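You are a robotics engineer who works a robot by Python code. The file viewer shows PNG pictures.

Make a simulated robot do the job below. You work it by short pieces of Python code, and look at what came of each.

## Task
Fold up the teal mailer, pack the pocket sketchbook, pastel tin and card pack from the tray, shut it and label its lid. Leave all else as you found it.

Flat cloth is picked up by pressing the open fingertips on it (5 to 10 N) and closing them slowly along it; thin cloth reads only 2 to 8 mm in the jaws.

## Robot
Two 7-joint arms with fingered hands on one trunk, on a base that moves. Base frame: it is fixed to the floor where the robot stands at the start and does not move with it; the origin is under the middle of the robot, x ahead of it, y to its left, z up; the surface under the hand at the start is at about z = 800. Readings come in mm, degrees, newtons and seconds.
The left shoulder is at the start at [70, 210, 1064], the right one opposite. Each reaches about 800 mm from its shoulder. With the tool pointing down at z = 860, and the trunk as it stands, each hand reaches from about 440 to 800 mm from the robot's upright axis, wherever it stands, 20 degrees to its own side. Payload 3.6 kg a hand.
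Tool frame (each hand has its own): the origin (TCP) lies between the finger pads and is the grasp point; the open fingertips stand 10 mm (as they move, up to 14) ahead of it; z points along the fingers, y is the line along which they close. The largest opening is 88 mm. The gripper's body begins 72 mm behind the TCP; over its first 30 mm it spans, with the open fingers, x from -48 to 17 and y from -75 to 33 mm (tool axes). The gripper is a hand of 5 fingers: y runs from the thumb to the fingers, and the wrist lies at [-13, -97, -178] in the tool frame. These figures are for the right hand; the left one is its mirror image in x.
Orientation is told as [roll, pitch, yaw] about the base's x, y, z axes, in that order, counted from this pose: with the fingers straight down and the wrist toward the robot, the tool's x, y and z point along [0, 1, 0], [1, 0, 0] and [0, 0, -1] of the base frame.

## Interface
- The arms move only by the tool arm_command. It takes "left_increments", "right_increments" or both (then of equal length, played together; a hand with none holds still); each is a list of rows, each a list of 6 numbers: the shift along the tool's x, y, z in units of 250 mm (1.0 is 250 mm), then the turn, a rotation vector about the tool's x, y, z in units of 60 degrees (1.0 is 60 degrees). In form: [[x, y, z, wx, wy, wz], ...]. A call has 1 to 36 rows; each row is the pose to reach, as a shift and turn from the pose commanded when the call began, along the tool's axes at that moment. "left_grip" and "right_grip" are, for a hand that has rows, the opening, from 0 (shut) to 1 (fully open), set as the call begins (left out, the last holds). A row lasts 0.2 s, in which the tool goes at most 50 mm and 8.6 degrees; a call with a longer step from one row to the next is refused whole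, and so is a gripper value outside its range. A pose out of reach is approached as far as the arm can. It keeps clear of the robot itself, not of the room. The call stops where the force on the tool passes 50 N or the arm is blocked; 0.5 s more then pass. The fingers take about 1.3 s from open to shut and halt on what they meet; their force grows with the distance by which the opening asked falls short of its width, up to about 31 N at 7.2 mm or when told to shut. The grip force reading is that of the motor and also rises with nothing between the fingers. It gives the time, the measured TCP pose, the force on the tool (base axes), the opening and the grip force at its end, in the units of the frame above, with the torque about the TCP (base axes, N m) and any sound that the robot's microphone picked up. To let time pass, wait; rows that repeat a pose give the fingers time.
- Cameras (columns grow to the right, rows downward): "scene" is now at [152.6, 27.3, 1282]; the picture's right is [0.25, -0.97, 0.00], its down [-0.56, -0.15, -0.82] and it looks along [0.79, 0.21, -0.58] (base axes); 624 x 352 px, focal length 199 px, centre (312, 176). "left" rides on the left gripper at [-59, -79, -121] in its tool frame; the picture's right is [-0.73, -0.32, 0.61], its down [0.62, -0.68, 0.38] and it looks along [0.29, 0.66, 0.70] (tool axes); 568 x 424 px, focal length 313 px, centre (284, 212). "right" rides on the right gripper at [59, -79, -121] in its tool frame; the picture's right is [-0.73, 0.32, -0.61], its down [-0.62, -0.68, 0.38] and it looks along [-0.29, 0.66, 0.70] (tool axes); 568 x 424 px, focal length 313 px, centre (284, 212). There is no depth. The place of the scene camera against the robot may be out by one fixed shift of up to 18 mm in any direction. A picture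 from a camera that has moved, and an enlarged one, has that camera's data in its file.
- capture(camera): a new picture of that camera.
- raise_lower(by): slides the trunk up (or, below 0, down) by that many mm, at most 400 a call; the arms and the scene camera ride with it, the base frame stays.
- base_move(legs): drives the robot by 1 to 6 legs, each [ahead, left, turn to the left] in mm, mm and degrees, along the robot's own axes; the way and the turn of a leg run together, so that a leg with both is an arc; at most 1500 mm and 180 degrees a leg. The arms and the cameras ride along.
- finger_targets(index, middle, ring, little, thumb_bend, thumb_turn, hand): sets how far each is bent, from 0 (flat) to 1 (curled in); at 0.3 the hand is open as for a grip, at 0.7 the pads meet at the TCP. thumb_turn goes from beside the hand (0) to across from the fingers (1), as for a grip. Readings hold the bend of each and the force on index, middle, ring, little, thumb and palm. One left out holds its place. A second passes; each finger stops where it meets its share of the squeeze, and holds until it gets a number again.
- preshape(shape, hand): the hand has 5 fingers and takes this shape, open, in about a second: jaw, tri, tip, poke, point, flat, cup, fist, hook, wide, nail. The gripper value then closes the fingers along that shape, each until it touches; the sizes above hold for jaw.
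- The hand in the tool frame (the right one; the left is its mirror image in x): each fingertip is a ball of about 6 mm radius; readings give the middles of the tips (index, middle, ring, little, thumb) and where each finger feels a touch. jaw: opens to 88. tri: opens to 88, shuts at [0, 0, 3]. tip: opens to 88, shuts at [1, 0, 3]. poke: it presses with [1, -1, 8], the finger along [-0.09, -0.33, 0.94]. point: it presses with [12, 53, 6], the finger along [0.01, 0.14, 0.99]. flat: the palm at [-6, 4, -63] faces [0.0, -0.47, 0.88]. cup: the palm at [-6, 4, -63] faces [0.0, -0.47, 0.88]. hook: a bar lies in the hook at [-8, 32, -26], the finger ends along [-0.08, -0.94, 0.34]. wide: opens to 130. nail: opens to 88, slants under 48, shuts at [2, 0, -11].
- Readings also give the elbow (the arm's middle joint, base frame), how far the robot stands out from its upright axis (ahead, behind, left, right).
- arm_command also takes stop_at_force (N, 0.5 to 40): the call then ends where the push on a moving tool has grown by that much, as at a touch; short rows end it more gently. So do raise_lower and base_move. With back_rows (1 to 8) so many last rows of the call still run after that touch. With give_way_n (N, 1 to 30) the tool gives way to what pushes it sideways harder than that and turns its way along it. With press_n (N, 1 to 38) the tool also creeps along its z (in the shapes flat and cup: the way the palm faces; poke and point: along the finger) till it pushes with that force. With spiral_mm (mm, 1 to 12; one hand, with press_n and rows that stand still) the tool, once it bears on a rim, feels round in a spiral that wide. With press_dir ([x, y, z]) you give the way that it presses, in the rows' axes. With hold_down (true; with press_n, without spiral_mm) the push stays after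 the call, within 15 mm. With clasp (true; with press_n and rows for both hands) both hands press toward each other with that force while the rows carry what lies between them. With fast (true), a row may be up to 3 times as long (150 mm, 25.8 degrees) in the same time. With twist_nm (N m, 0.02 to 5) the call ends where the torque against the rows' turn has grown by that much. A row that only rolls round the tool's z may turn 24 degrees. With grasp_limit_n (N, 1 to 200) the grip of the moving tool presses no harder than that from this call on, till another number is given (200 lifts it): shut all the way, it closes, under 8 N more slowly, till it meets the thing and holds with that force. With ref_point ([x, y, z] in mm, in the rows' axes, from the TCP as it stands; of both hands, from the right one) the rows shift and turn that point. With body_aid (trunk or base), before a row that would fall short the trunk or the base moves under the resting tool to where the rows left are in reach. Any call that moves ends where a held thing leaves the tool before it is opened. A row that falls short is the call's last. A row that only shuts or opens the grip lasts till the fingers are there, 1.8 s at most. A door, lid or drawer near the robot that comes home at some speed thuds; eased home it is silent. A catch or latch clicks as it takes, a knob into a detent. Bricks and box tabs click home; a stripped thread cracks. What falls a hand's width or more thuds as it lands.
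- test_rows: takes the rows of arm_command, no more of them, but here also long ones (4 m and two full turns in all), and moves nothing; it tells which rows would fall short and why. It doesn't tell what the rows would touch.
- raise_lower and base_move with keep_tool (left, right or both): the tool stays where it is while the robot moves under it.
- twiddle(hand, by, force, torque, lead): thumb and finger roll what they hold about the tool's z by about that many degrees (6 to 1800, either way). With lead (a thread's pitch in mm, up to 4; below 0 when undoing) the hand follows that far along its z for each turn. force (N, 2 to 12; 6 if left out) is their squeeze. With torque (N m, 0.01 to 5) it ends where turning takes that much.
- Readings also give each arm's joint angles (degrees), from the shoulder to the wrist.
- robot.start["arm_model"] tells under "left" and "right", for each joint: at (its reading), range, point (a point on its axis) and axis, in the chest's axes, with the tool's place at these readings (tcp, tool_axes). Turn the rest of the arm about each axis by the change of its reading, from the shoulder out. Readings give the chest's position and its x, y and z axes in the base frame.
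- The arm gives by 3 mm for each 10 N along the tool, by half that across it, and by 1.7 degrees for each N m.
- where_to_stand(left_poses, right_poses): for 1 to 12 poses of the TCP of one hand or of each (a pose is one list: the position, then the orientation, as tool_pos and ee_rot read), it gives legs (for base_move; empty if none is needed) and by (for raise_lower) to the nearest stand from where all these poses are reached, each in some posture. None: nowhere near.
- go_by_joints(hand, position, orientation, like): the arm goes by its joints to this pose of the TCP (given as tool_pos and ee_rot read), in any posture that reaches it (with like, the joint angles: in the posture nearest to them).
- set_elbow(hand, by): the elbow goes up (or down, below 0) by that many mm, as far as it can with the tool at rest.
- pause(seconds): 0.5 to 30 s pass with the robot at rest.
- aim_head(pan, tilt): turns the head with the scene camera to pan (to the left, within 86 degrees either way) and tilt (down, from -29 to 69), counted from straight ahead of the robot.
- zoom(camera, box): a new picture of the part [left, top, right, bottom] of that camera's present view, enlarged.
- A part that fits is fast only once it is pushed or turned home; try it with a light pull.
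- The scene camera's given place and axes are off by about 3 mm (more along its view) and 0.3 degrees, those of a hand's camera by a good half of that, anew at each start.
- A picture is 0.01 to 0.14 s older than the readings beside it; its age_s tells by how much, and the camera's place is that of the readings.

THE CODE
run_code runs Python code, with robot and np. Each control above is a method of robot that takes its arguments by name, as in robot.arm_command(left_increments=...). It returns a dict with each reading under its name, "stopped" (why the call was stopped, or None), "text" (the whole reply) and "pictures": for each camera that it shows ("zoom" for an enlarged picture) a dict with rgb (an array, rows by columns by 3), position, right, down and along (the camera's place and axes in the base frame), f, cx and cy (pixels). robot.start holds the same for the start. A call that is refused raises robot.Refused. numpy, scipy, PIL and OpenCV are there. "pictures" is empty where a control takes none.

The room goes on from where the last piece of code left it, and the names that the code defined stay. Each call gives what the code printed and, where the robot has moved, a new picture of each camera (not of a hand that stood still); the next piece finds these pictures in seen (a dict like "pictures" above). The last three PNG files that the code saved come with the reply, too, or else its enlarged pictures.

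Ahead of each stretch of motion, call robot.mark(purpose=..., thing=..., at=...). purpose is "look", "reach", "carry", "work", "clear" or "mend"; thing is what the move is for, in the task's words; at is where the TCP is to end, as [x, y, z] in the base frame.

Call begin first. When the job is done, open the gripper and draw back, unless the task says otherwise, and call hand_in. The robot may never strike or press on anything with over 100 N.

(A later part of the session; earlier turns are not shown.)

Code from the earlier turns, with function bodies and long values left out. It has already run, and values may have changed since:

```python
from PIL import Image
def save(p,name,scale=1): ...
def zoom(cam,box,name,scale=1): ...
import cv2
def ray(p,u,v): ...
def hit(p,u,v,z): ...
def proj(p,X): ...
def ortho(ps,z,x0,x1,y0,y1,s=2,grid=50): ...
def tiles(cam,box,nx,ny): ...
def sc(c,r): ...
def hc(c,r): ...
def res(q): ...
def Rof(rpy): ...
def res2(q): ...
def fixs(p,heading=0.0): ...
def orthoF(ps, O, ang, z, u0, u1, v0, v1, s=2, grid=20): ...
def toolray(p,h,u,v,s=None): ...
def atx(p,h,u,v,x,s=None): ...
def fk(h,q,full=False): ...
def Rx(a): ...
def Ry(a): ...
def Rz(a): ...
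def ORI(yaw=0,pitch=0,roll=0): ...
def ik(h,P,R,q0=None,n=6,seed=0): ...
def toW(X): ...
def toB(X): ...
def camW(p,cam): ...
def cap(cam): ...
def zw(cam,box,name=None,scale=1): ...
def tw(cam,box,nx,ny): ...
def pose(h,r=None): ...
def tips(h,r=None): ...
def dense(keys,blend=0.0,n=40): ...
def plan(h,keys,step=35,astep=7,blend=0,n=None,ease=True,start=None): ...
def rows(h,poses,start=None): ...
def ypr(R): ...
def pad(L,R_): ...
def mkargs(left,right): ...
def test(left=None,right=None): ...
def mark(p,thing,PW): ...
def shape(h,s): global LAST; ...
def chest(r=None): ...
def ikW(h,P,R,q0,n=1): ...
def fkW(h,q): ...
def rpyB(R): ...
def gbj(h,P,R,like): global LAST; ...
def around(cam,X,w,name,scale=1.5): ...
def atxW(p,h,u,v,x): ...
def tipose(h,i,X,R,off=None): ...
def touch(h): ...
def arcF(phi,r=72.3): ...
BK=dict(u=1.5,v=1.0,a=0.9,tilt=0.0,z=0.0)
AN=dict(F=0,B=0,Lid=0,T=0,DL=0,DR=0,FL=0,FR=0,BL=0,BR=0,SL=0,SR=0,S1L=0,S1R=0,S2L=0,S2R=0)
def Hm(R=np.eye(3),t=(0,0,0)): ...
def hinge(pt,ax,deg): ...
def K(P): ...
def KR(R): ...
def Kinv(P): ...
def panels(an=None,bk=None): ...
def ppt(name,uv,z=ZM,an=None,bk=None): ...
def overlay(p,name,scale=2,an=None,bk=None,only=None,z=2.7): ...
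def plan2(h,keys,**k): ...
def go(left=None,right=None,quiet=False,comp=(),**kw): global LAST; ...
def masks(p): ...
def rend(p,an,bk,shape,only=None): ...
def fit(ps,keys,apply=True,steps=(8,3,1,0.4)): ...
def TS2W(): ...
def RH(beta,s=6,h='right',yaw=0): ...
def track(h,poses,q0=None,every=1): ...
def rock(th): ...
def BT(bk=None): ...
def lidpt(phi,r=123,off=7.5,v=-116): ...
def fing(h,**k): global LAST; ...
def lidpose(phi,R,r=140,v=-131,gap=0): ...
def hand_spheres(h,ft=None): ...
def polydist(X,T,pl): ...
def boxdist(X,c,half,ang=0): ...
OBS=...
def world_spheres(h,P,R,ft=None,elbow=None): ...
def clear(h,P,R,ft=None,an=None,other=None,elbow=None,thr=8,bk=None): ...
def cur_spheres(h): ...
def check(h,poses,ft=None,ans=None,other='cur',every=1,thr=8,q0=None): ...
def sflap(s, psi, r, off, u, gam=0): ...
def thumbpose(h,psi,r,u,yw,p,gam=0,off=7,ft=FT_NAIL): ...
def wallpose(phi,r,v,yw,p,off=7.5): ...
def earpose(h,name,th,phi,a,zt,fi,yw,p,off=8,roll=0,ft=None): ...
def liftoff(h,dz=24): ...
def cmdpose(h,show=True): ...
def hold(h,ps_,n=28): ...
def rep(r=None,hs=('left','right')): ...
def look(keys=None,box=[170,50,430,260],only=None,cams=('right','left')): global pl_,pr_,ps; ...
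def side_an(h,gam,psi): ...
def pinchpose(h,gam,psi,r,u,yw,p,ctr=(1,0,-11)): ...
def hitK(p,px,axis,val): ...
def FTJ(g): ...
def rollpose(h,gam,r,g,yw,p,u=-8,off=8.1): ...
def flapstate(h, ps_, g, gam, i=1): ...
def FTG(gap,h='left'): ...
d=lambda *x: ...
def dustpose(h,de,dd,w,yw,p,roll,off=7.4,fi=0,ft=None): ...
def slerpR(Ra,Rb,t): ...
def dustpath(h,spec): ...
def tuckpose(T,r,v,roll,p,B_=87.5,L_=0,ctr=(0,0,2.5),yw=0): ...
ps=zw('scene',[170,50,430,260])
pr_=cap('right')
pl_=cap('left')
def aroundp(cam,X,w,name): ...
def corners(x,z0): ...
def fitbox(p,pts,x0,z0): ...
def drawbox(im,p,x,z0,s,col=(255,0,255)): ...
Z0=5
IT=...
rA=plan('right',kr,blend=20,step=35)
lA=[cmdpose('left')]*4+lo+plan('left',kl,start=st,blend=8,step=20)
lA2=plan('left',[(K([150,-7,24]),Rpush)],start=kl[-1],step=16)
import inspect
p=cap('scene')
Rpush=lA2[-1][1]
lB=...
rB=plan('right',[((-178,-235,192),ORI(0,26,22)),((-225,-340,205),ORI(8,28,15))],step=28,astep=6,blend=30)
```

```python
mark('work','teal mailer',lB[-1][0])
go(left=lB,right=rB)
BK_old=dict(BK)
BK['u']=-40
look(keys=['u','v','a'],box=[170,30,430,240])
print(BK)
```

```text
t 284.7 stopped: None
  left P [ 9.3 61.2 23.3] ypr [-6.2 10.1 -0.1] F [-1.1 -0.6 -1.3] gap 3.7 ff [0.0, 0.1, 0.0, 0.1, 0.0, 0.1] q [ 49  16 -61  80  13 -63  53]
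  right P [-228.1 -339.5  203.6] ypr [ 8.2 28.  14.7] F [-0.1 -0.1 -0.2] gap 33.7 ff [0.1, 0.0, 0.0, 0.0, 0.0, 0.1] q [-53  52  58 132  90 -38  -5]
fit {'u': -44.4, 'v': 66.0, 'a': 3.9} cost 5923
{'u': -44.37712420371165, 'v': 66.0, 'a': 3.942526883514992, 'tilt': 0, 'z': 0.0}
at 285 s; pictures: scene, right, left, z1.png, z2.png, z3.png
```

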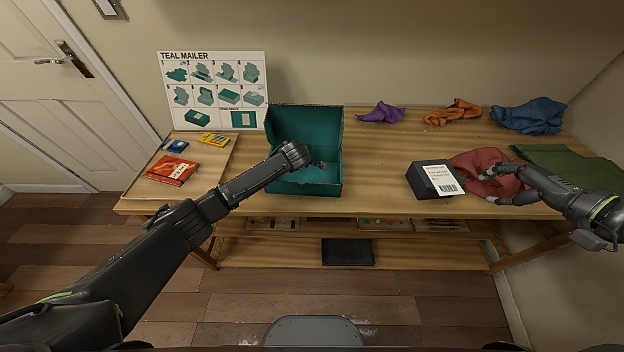

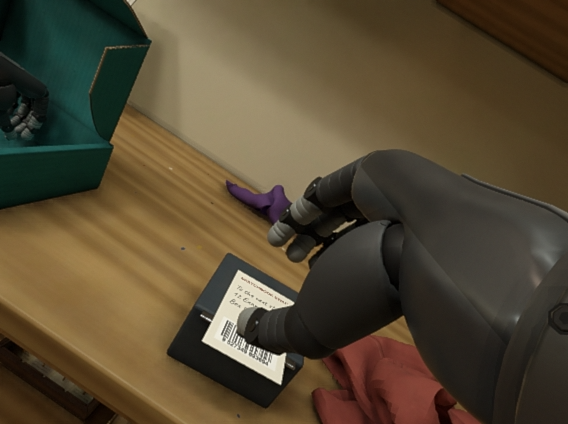

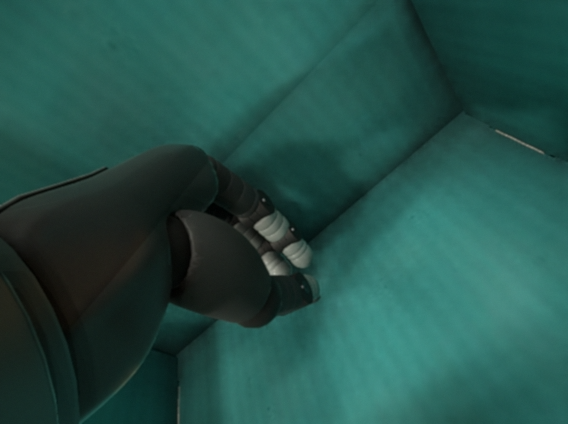

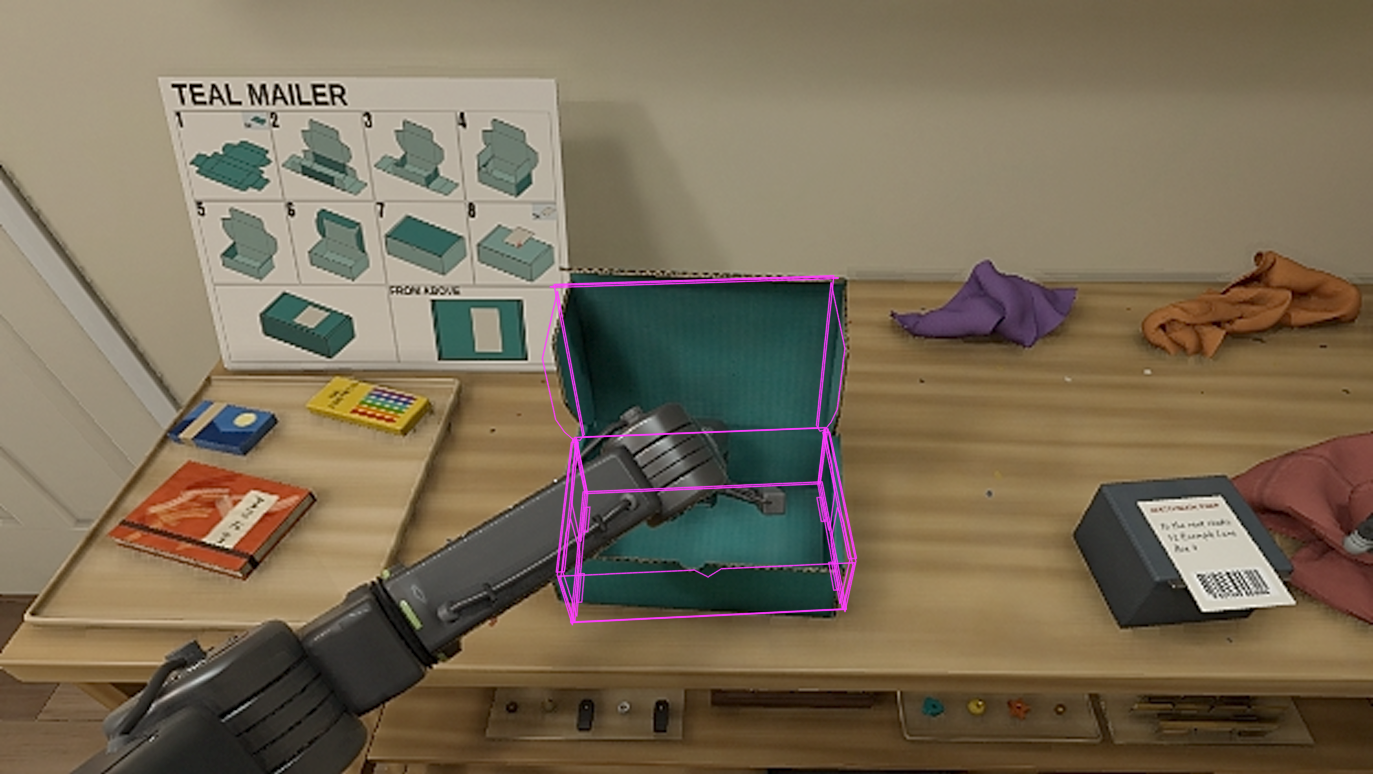

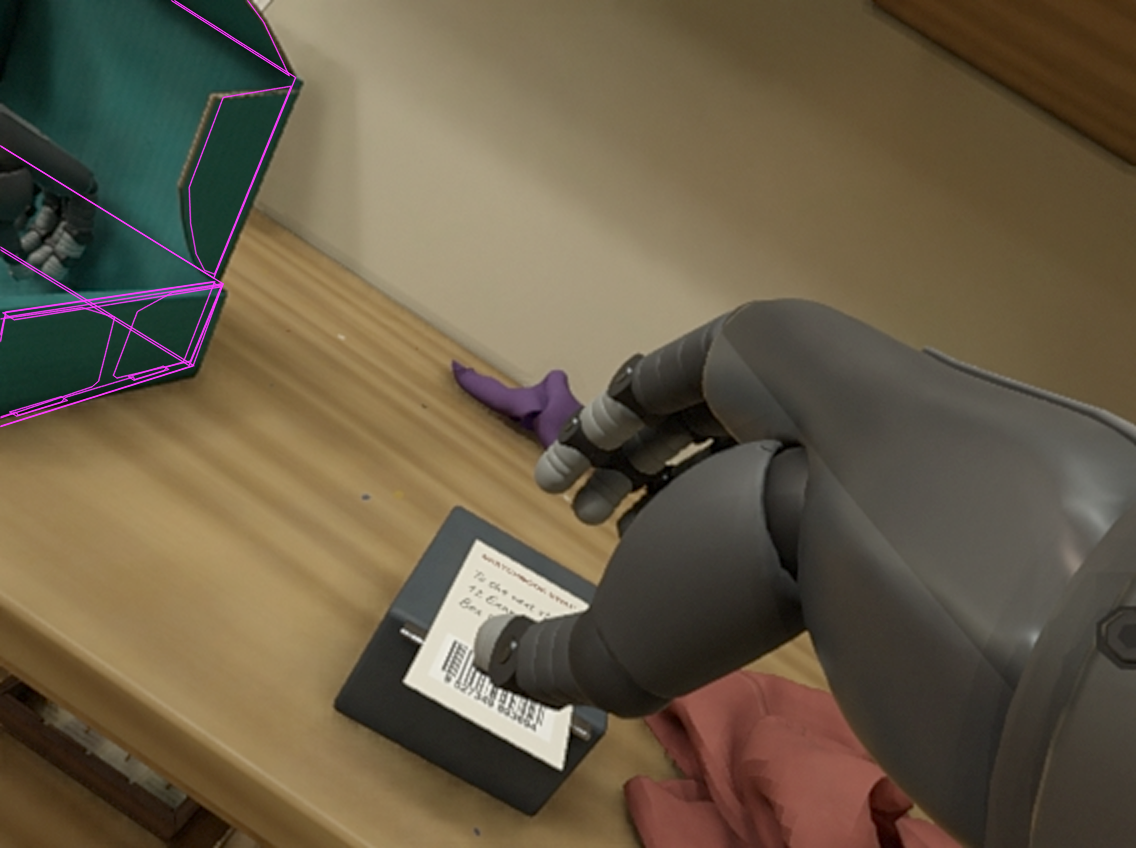

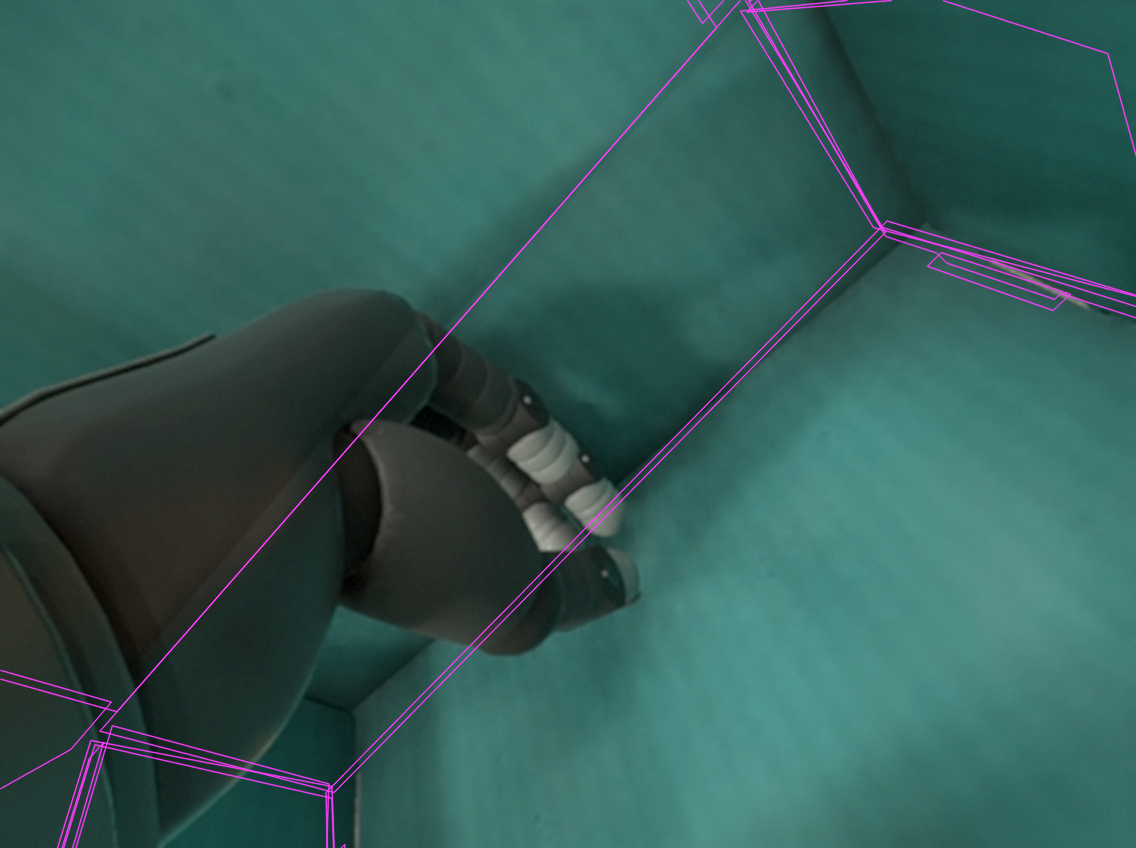

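```python
from scipy.optimize import least_squares
print(ps['rgb'].shape)
def fitpts(obs,keys=('u','v','a')):
    x0=np.array([BK[k] for k in keys],float)
    def res(x):
        for k,xx in zip(keys,x): BK[k]=float(xx)
        r=[]
        for p,X,px in obs:
            r+=list((np.array(proj(p,K(X))).ravel()[:2]-np.array(px))/p['f']*300)
        return r
    s=least_squares(res,x0);r=res(s.x);print(BK,np.round(r,1))
fitpts([(pl_,(77.6,-114.65,2.5),(461,113)),(pl_,(77.6,114.65,2.5),(176.5,356)),(ps,(-79,124,0),(577/2.2,601/2.2)),(ps,(-79,-124,0),(836/2.2,617/2.2)),(pr_,(79,-124,0),(97.5,188))])
overlay(ps,'z1.png',2.2);overlay(pr_,'z2.png',2);overlay(pl_,'z3.png',2)
```

```text
(352, 624, 3)
{'u': -38.846360917813975, 'v': 65.27576050739012, 'a': -2.7159356445768705, 'tilt': 0, 'z': 0.0} [-1.  -0.2  2.7  0.  -5.6  1.9  1.3  0.9  0.6  1.4]
at 285 s; pictures: z1.png, z2.png, z3.png
```

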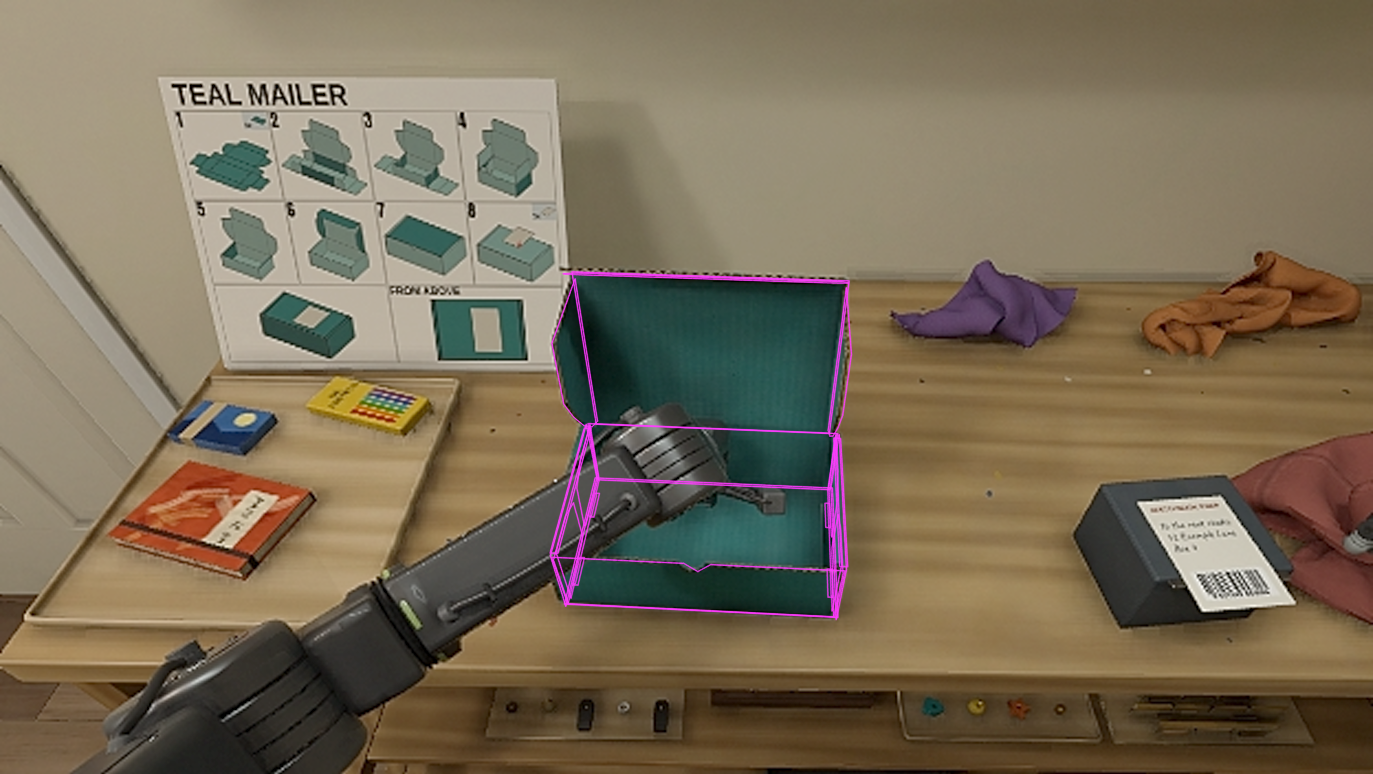

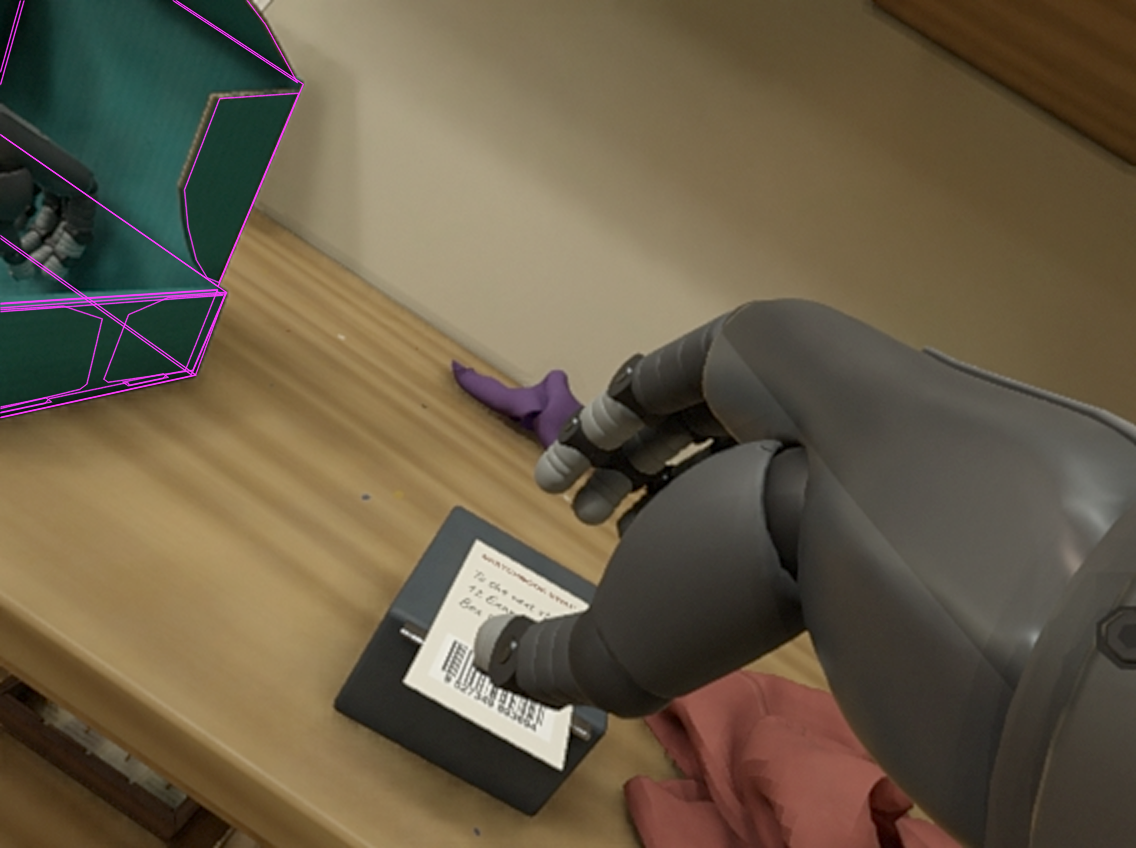

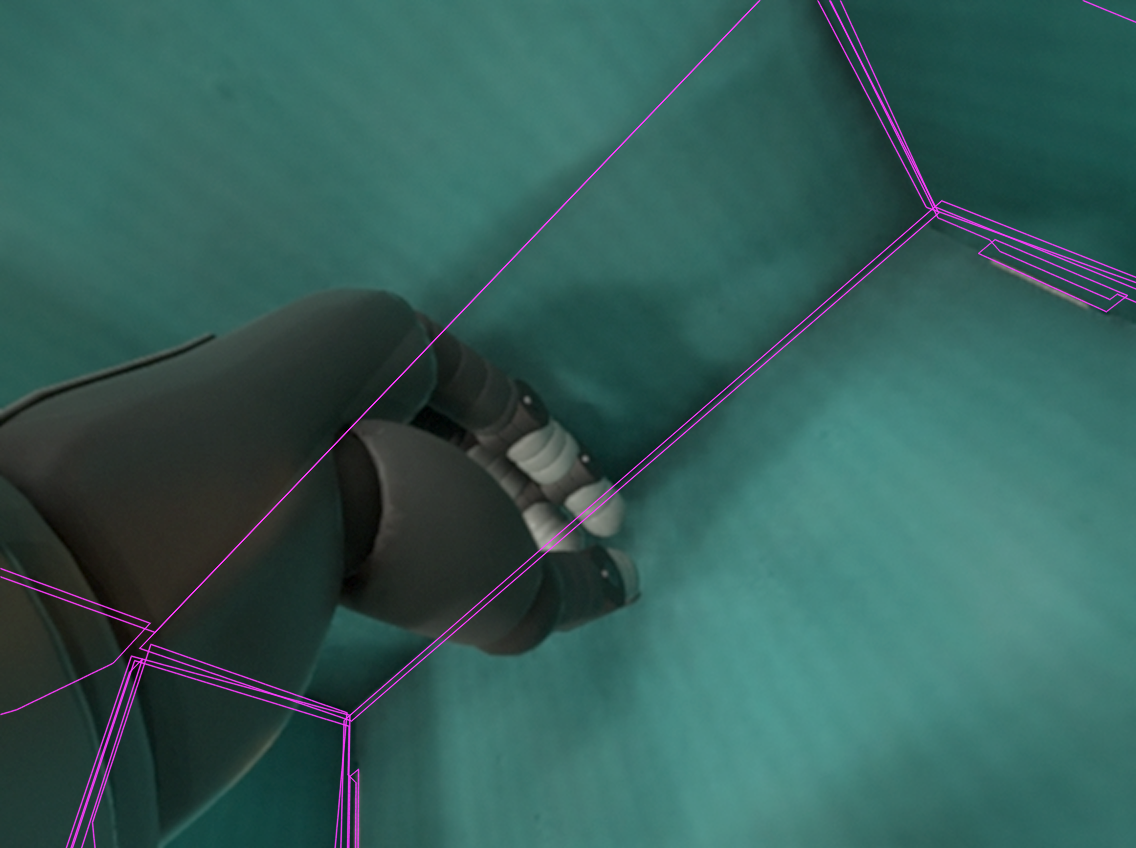

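```python
Rb=ORI(-16,0,0)
R1=KR(ORI(-6,10,0))
lC=plan('left',[(K((26,0,38)),R1),(K((-2,15,108)),R1),(K((-35,110,128)),KR(ORI(-9,6,0))),((-131,480,105),Rb)],step=42,astep=6,blend=25)
print(len(lC))
check('left',lC,ft=FTJ(0.05),other=None,thr=15)
test(left=lC)
print(IT)
```

```text
14
0 [-7. 64. 37.] q [ 55  21 -71  86  18 -63  59]  []
1 [-25.  72.  70.] q [ 67  27 -84  95  26 -65  69]  []
2 [-40.  85. 104.] q [  85   31 -102  102   35  -61   82]  []
3 [-52. 120. 116.] q [  86   38 -101  107   38  -60   77]  []
4 [-63. 156. 124.] q [ 86  45 -99 111  41 -59  70]  []
5 [-72. 194. 127.] q [ 83  52 -95 113  45 -57  63]  []
6 [-80. 233. 124.] q [ 79  59 -90 114  47 -55  55]  []
7 [-88. 271. 121.] q [ 74  65 -84 114  51 -53  47]  []
8 [-96. 309. 118.] q [ 68  70 -78 113  56 -50  38]  []
9 [-104.  348.  115.] q [ 62  75 -72 111  62 -48  29]  []
10 [-112.  386.  112.] q [ 56  78 -66 108  69 -46  19]  []
11 [-120.  424.  109.] q [ 50  81 -60 104  77 -44   9]  []
12 [-127.  463.  106.] q [ 43  84 -54  99  85 -43  -2]  []
13 [-131.  480.  105.] q [ 40  84 -51  97  89 -43  -8]  []
TEST every row is in reach
left fingertips at the last pose, as now bent (base frame): [[624.0, 676.0, 903.0], [632.0, 688.0, 903.0], [639.0, 700.0, 906.0], [646.0, 711.0, 916.0], [612.0, 689.0, 903.0]]
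{'book': array([-20.2, 543.6, -16. , 104.3, 146.9,  13.8]), 'tin': array([146.7, 447.7, -18. ,  53.5, 122.5,  12.2]), 'card': array([108.7, 593.5, -13.5,  57.3,  87.6,  12.1])}
at 285 s; pictures: scene
```

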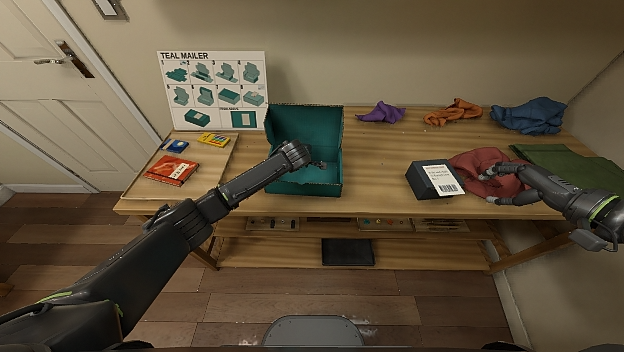

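```python
mark('reach','pocket sketchbook',(-20,544,14))
go(left=lC)
LAST=robot.base_move(legs=[[110.7,63.9,0]]);rep()
print(LAST['text'])
```

```text
t 288.2 stopped: None
  left P [-131.4  479.9  105.6] ypr [-15.9   0.1   0.2] F [-0.2 -0.9 -0.3] gap 3.7 ff [0.1, 0.0, 0.1, 0.0, 0.0, 0.0] q [ 45  85 -57  98  89 -42  -6]
t 290.3 stopped: None
  left P [-20.8 545.  106.4] ypr [-15.7   0.1   0.2] F [-0.   0.1 -0.2] gap 3.7 ff [0.0, 0.1, 0.1, 0.1, 0.1, 0.1] q [ 45  85 -57  98  88 -42  -6]
  right P [-115.5 -272.1  204.1] ypr [ 8.4 28.  14.8] F [-0.3  0.1  0.1] gap 33.7 ff [0.0, 0.0, 0.0, 0.0, 0.0, 0.0] q [-53  52  57 132  90 -38  -5]
clock: 290.3
left_tool_pos: [743.4, 719.5, 906.4]
left_ee_rot: [0.2, -0.1, -30.3]
left_wrist_force: [0.0, 0.1, -0.2]
left_wrist_torque: [-0.01, -0.01, -0.03]
left_finger_gap: 3.7
left_finger_force: 0.0
left_shape: jaw
left_bend: [0.68, 0.68, 0.68, 0.68, 0.69, 1.0]
left_finger forces: [0.0, 0.1, 0.1, 0.1, 0.1, 0.1]
left_fingertips: [[-5.1, 8.2, 3.8], [8.5, 9.6, 2.8], [23.5, 8.3, 0.2], [36.0, 9.6, -10.8], [0.3, -9.2, 2.8]]
left_joint angles: [45.1, 85.4, -56.8, 98.2, 88.5, -42.0, -5.9]
left_elbow: [396.4, 880.4, 1146.1]
right_tool_pos: [445.8, -47.3, 1004.1]
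right_ee_rot: [14.8, -28.0, -6.2]
right_wrist_force: [-0.3, 0.2, 0.1]
right_wrist_torque: [0.01, 0.0, -0.01]
right_finger_gap: 33.7
right_finger_force: 0.0
right_shape: jaw
right_bend: [0.54, 0.54, 0.54, 0.54, 0.56, 1.0]
right_finger forces: [0.0, 0.0, 0.0, 0.0, 0.0, 0.0]
right_fingertips: [[4.7, 23.8, 2.5], [-9.0, 23.2, 3.0], [-23.0, 24.1, 0.2], [-34.5, 26.5, -9.6], [0.2, -24.3, 2.7]]
right_joint angles: [-52.9, 52.0, 57.1, 132.0, 90.1, -38.3, -5.0]
right_elbow: [-7.2, -30.3, 1051.9]
trunk travel left (down, up): [-702.0, 238.0]
robot x, y, heading: [158.4, 408.6, -13.9]
stands out: [537.0, 267.0, 571.0, 536.0]
chest position: [160.9, 409.1, 1165.9]
chest axes: [[0.9706, -0.2405, -0.0009], [0.2405, 0.9706, -0.0001], [0.0009, -0.0002, 1.0]]
head pan, tilt: [0.0, 50.0]
at 290 s; pictures: scene, right, left
```

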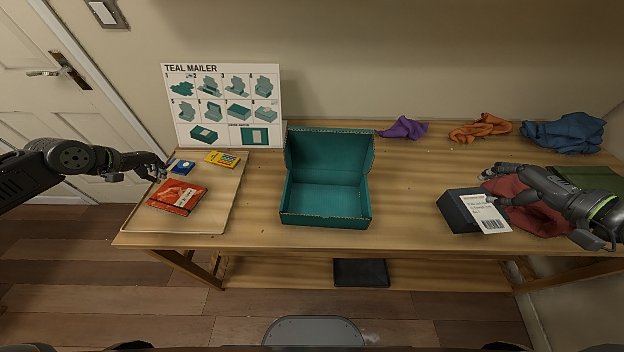

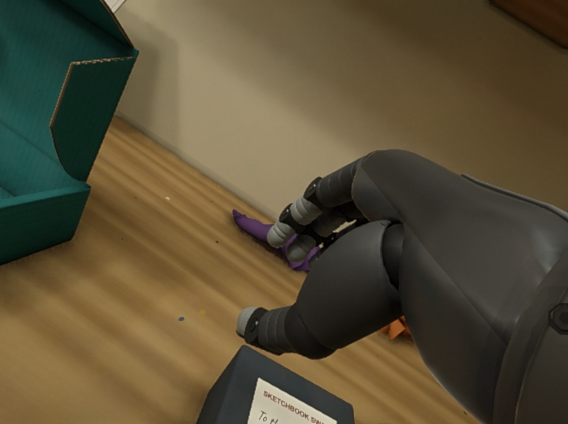

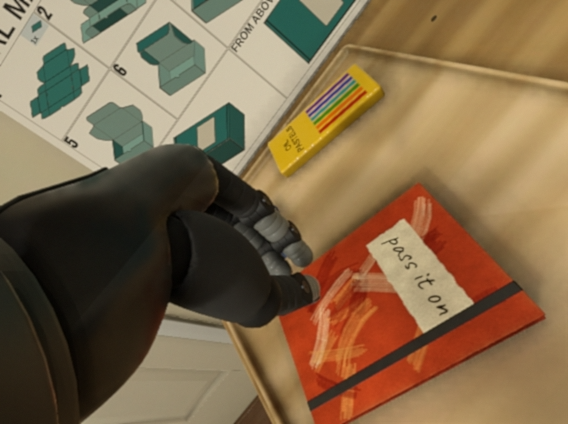

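```python
def showit(p,name,s=2,its=None):
    im=cv2.resize(np.ascontiguousarray(p['rgb']),None,fx=s,fy=s,interpolation=cv2.INTER_CUBIC)
    for k,(x,z0) in (its or {k:(x,Z0) for k,x in IT.items()}).items(): drawbox(im,p,x,z0,s)
    Image.fromarray(im).save(name)
print(Z0)
pl_=cap('left');showit(pl_,'a1.png')
pz=zw('scene',[120,130,270,230]);showit(pz,'a2.png')
ps=zw('scene',[240,115,420,245]);overlay(ps,'a3.png',2)
```

```text
5
at 290 s; pictures: a1.png, a2.png, a3.png
```

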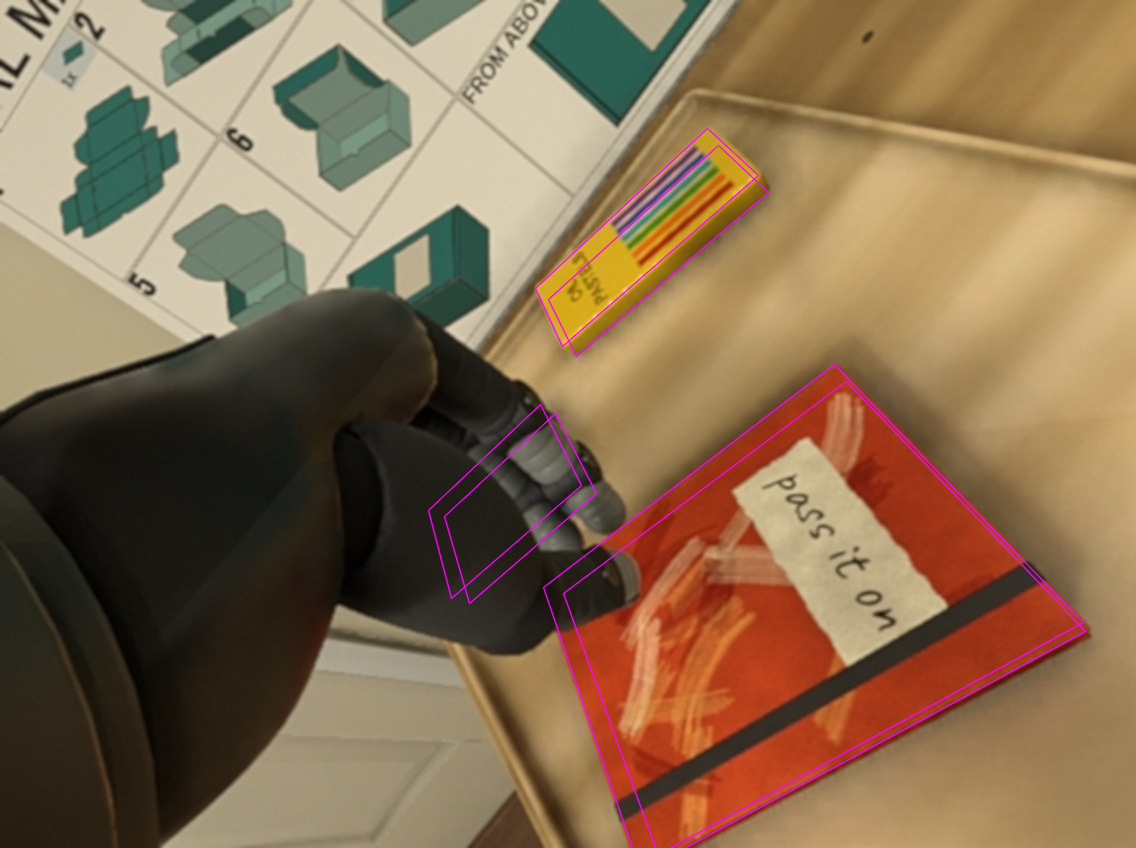

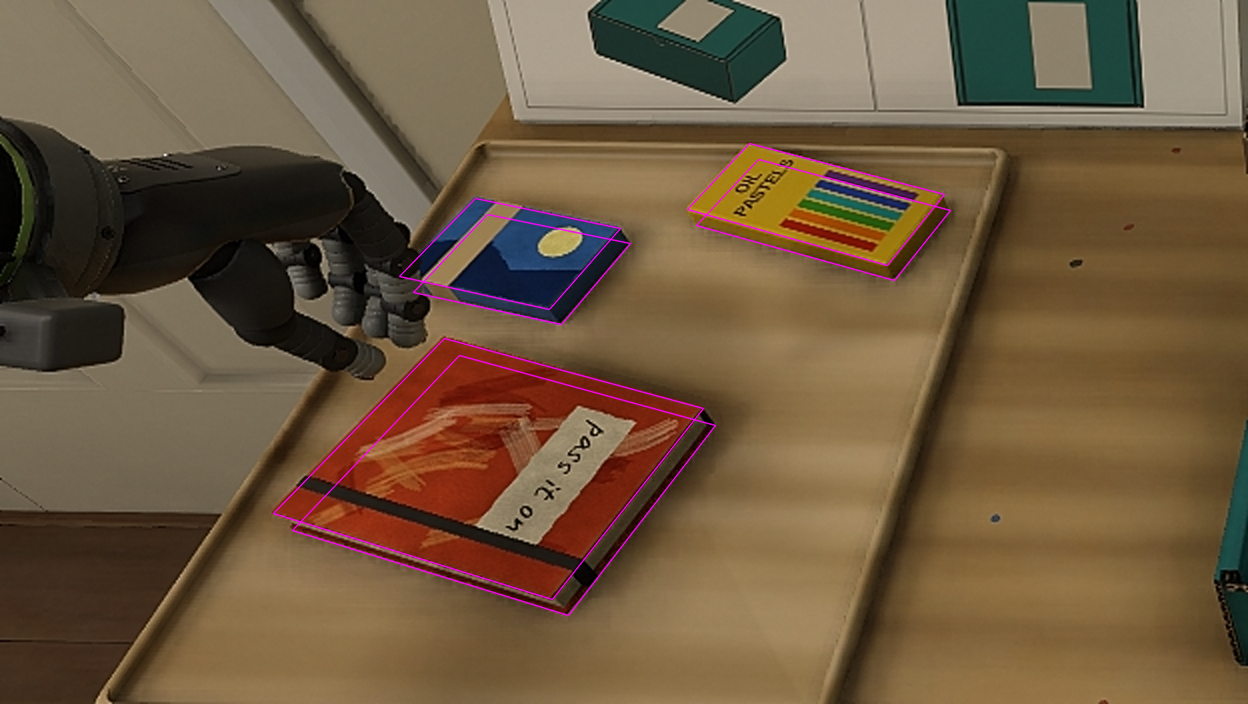

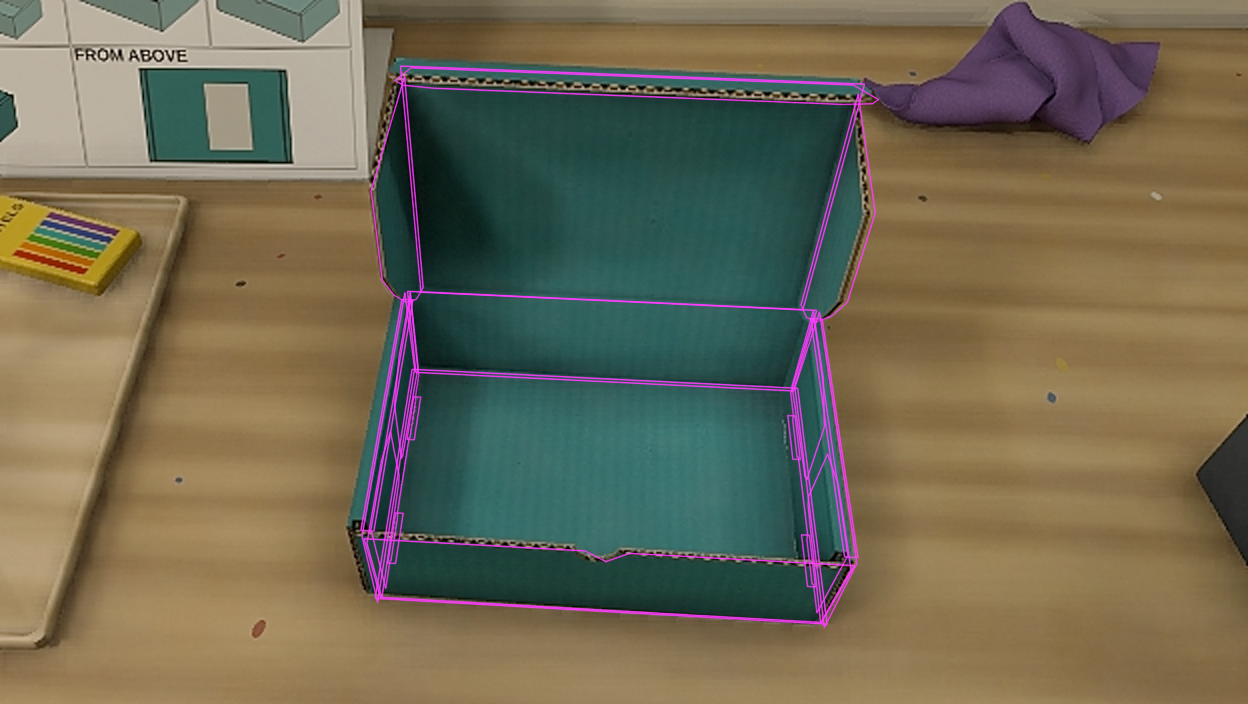

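```python
fitpts([(ps,(-81,124,75),(348/2,524/2)),(ps,(-81,-124,75),(853/2,558/2)),(ps,(-79,124,0),(367/2,592/2)),(ps,(-79,-124,0),(823/2,622/2)),(cap('right'),(79,-124,0),(73,239))])
shape('left','wide');rep(hs=['left']);print(LAST['left_fingertips'],LAST['left_bend'])
print(FTJ(0.5),FTG(30,'left'))
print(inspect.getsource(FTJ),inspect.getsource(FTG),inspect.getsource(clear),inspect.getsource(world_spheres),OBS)
```

```text
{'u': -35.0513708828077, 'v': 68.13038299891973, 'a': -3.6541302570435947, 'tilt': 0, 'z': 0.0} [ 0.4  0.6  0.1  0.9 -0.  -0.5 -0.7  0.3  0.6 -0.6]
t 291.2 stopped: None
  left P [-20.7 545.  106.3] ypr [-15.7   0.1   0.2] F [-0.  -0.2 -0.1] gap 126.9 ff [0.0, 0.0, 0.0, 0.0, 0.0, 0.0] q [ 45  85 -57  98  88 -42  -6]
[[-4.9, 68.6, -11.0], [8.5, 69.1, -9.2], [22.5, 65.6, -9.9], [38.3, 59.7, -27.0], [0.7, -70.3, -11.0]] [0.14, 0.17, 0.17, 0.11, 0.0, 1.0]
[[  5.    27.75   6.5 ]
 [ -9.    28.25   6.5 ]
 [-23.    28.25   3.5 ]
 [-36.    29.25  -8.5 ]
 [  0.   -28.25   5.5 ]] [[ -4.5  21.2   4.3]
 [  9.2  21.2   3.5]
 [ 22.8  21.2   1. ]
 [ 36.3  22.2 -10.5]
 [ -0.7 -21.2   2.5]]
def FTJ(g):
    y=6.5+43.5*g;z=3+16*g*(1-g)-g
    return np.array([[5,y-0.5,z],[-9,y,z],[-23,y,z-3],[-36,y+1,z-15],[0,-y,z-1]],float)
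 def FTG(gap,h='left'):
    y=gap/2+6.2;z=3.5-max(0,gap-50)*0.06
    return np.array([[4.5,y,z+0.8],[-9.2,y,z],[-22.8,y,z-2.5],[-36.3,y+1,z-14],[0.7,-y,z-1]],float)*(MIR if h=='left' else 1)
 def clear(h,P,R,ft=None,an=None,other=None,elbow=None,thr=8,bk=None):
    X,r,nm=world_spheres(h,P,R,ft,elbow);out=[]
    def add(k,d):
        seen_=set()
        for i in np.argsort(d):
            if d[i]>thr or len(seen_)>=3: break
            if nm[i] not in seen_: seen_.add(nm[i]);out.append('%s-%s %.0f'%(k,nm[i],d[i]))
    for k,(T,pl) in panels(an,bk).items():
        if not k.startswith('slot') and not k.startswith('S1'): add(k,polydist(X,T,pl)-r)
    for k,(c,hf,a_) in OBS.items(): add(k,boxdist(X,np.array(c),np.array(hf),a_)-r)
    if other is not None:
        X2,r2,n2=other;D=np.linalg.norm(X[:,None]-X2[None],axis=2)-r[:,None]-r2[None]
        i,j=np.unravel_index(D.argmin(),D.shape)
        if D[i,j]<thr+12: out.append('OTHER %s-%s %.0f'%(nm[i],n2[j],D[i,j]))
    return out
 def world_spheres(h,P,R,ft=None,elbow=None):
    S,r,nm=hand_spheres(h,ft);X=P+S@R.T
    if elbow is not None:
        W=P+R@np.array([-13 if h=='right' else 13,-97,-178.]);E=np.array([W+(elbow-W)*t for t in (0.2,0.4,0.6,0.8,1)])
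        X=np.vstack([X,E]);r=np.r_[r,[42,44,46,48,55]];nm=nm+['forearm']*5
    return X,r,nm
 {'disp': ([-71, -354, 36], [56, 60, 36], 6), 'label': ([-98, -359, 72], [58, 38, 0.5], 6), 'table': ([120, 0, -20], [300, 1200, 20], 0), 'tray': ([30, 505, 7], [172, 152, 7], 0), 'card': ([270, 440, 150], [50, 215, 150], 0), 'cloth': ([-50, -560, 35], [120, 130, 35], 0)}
at 291 s; pictures: scene, left
```

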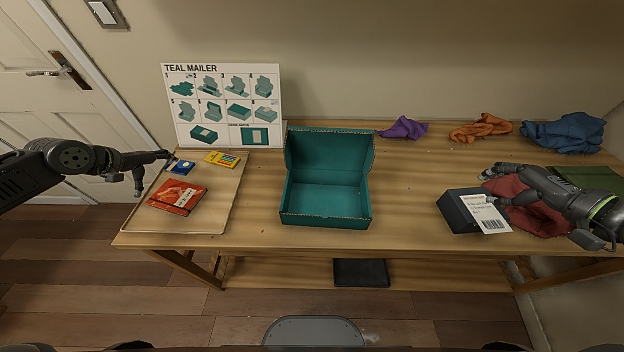

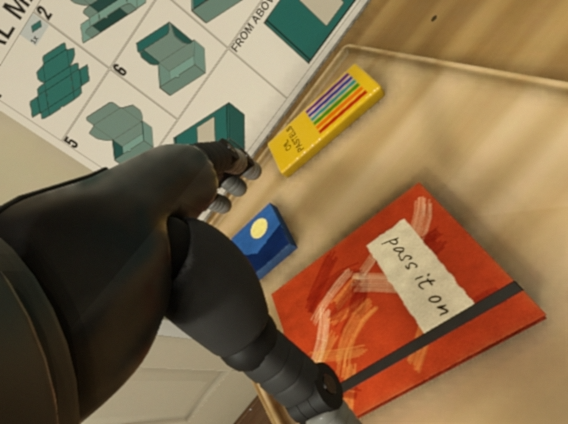

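```python
x=IT['book'];Rb=ORI(x[2],0,0)
Pb=np.array([x[0],x[1],11.0])-3*Rb[:,0]
print(Pb,Rb.round(2))
lD=plan('left',[(Pb,Rb)],step=25,astep=6)
test(left=lD)
mark('reach','pocket sketchbook',Pb)
go(left=lD,left_grip=0.92)
print(LAST['left_fingertips'],tips('left').round(1))
showit(cap('left'),'a1.png');showit(zw('scene',[120,130,270,230]),'a2.png')
```

```text
[-21.02691207 540.71621491  11.        ] [[ 0.28  0.96  0.  ]
 [ 0.96 -0.28  0.  ]
 [ 0.    0.   -1.  ]]
TEST every row is in reach
left fingertips at the last pose, as now bent (base frame): [[799.0, 676.0, 822.0], [806.0, 688.0, 820.0], [811.0, 702.0, 821.0], [814.0, 719.0, 837.0], [683.0, 752.0, 822.0]]
t 293.2 stopped: None
  left P [-22.6 540.4  11.8] ypr [-16.2  -0.1  -0.1] F [ 0.1  0.2 -0.3] gap 120.2 ff [0.0, 0.1, 0.0, 0.0, 0.0, 0.0] q [ 37  79 -61  91  85 -31  -8]
[[-5.2, 64.8, -7.3], [9.5, 66.6, -6.9], [22.5, 65.6, -9.9], [37.0, 62.2, -27.2], [0.2, -67.6, -9.6]] [[ 38.2 517.3  19. ]
 [ 44.  530.9  18.6]
 [ 46.7 543.7  21.5]
 [ 47.5 558.6  38.8]
 [-87.4 559.4  21.5]]
at 293 s; pictures: scene, left, a1.png, a2.png
```

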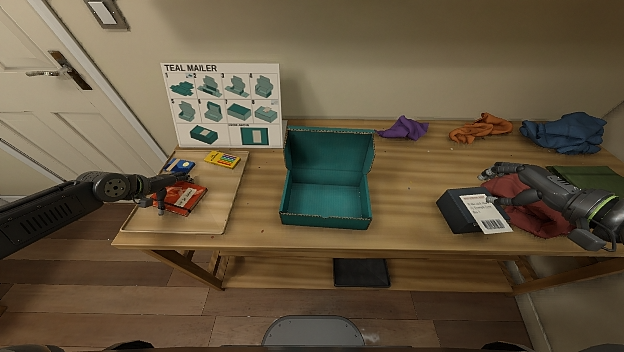

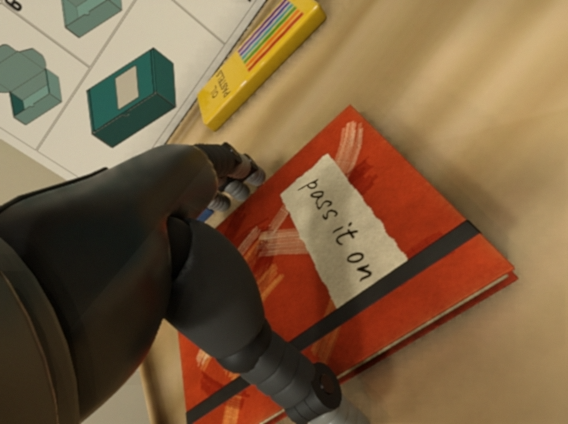

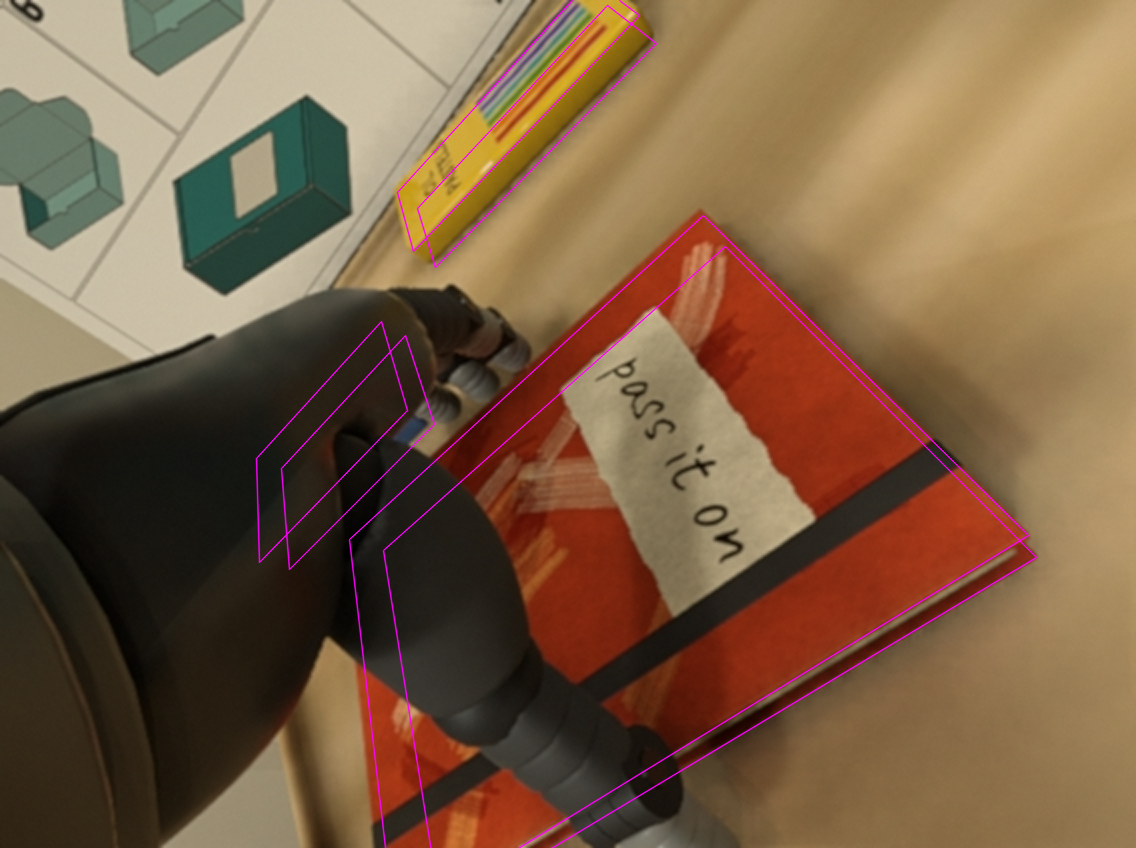

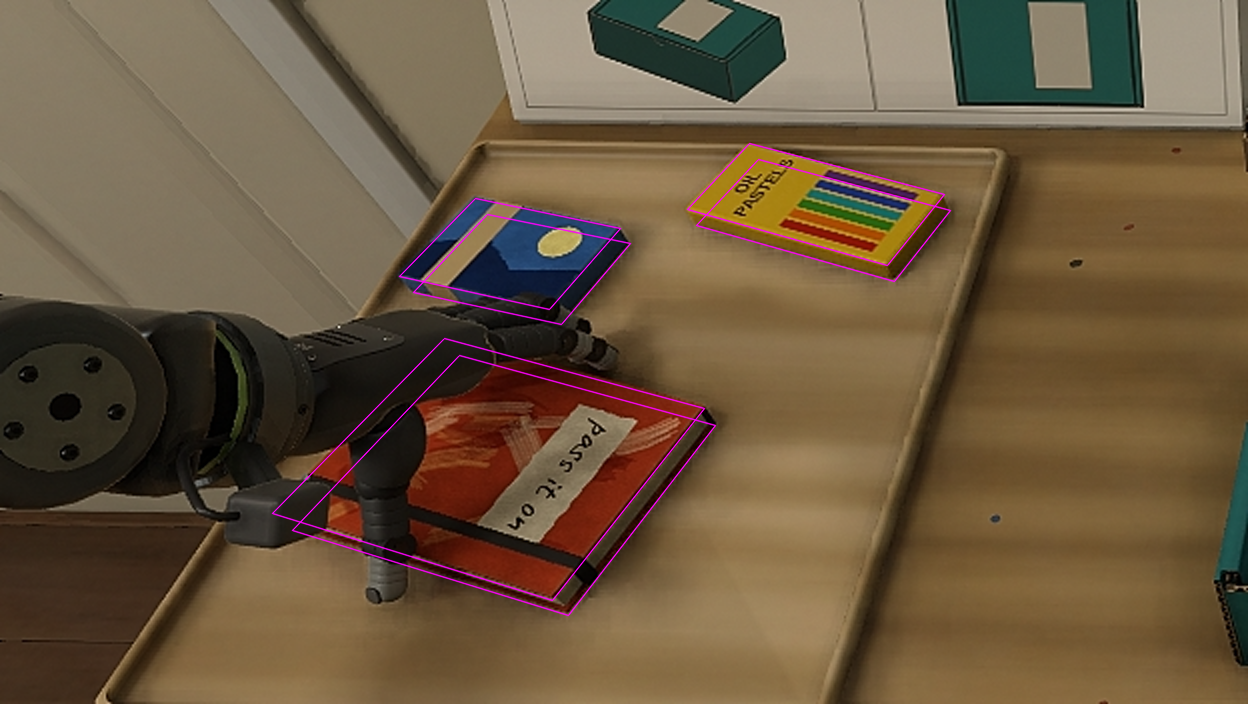

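```python
P,R=pose('left');Pg=np.array([Pb[0]+0.5,Pb[1],10.3])
go(left=[(Pg,Rb)]*5,left_grip=0.6,grasp_limit_n=14)
print(LAST['left_fingertips'],LAST['left_finger_force'],LAST.get('left_touch'));print(tips('left').round(1))
showit(cap('left'),'a1.png');showit(zw('scene',[120,130,270,230]),'a2.png')
```

```text
t 294.7 stopped: None
  left P [-19.2 541.6  12.7] ypr [-15.7   0.1   0.1] F [-1.9 -0.2  4.4] gap 99.8 ff [10.7, 6.6, 2.7, 0.0, 19.0, 0.0] q [ 38  78 -61  91  85 -31  -8]
[[-5.5, 56.0, -0.5], [9.5, 54.9, 1.3], [23.1, 54.6, -2.7], [36.4, 48.0, -15.6], [-1.0, -58.4, -3.5]] 13.7 [[-6.1, 50.9, -8.7], [9.0, 54.0, 3.5], [23.8, 50.7, -4.5], None, [-1.3, -54.2, -8.0]]
[[ 33.2 521.1  13.3]
 [ 36.2 535.8  11.5]
 [ 39.6 549.   15.5]
 [ 36.8 563.6  28.4]
 [-75.7 556.4  16.1]]
at 295 s; pictures: scene, left, a1.png, a2.png
```

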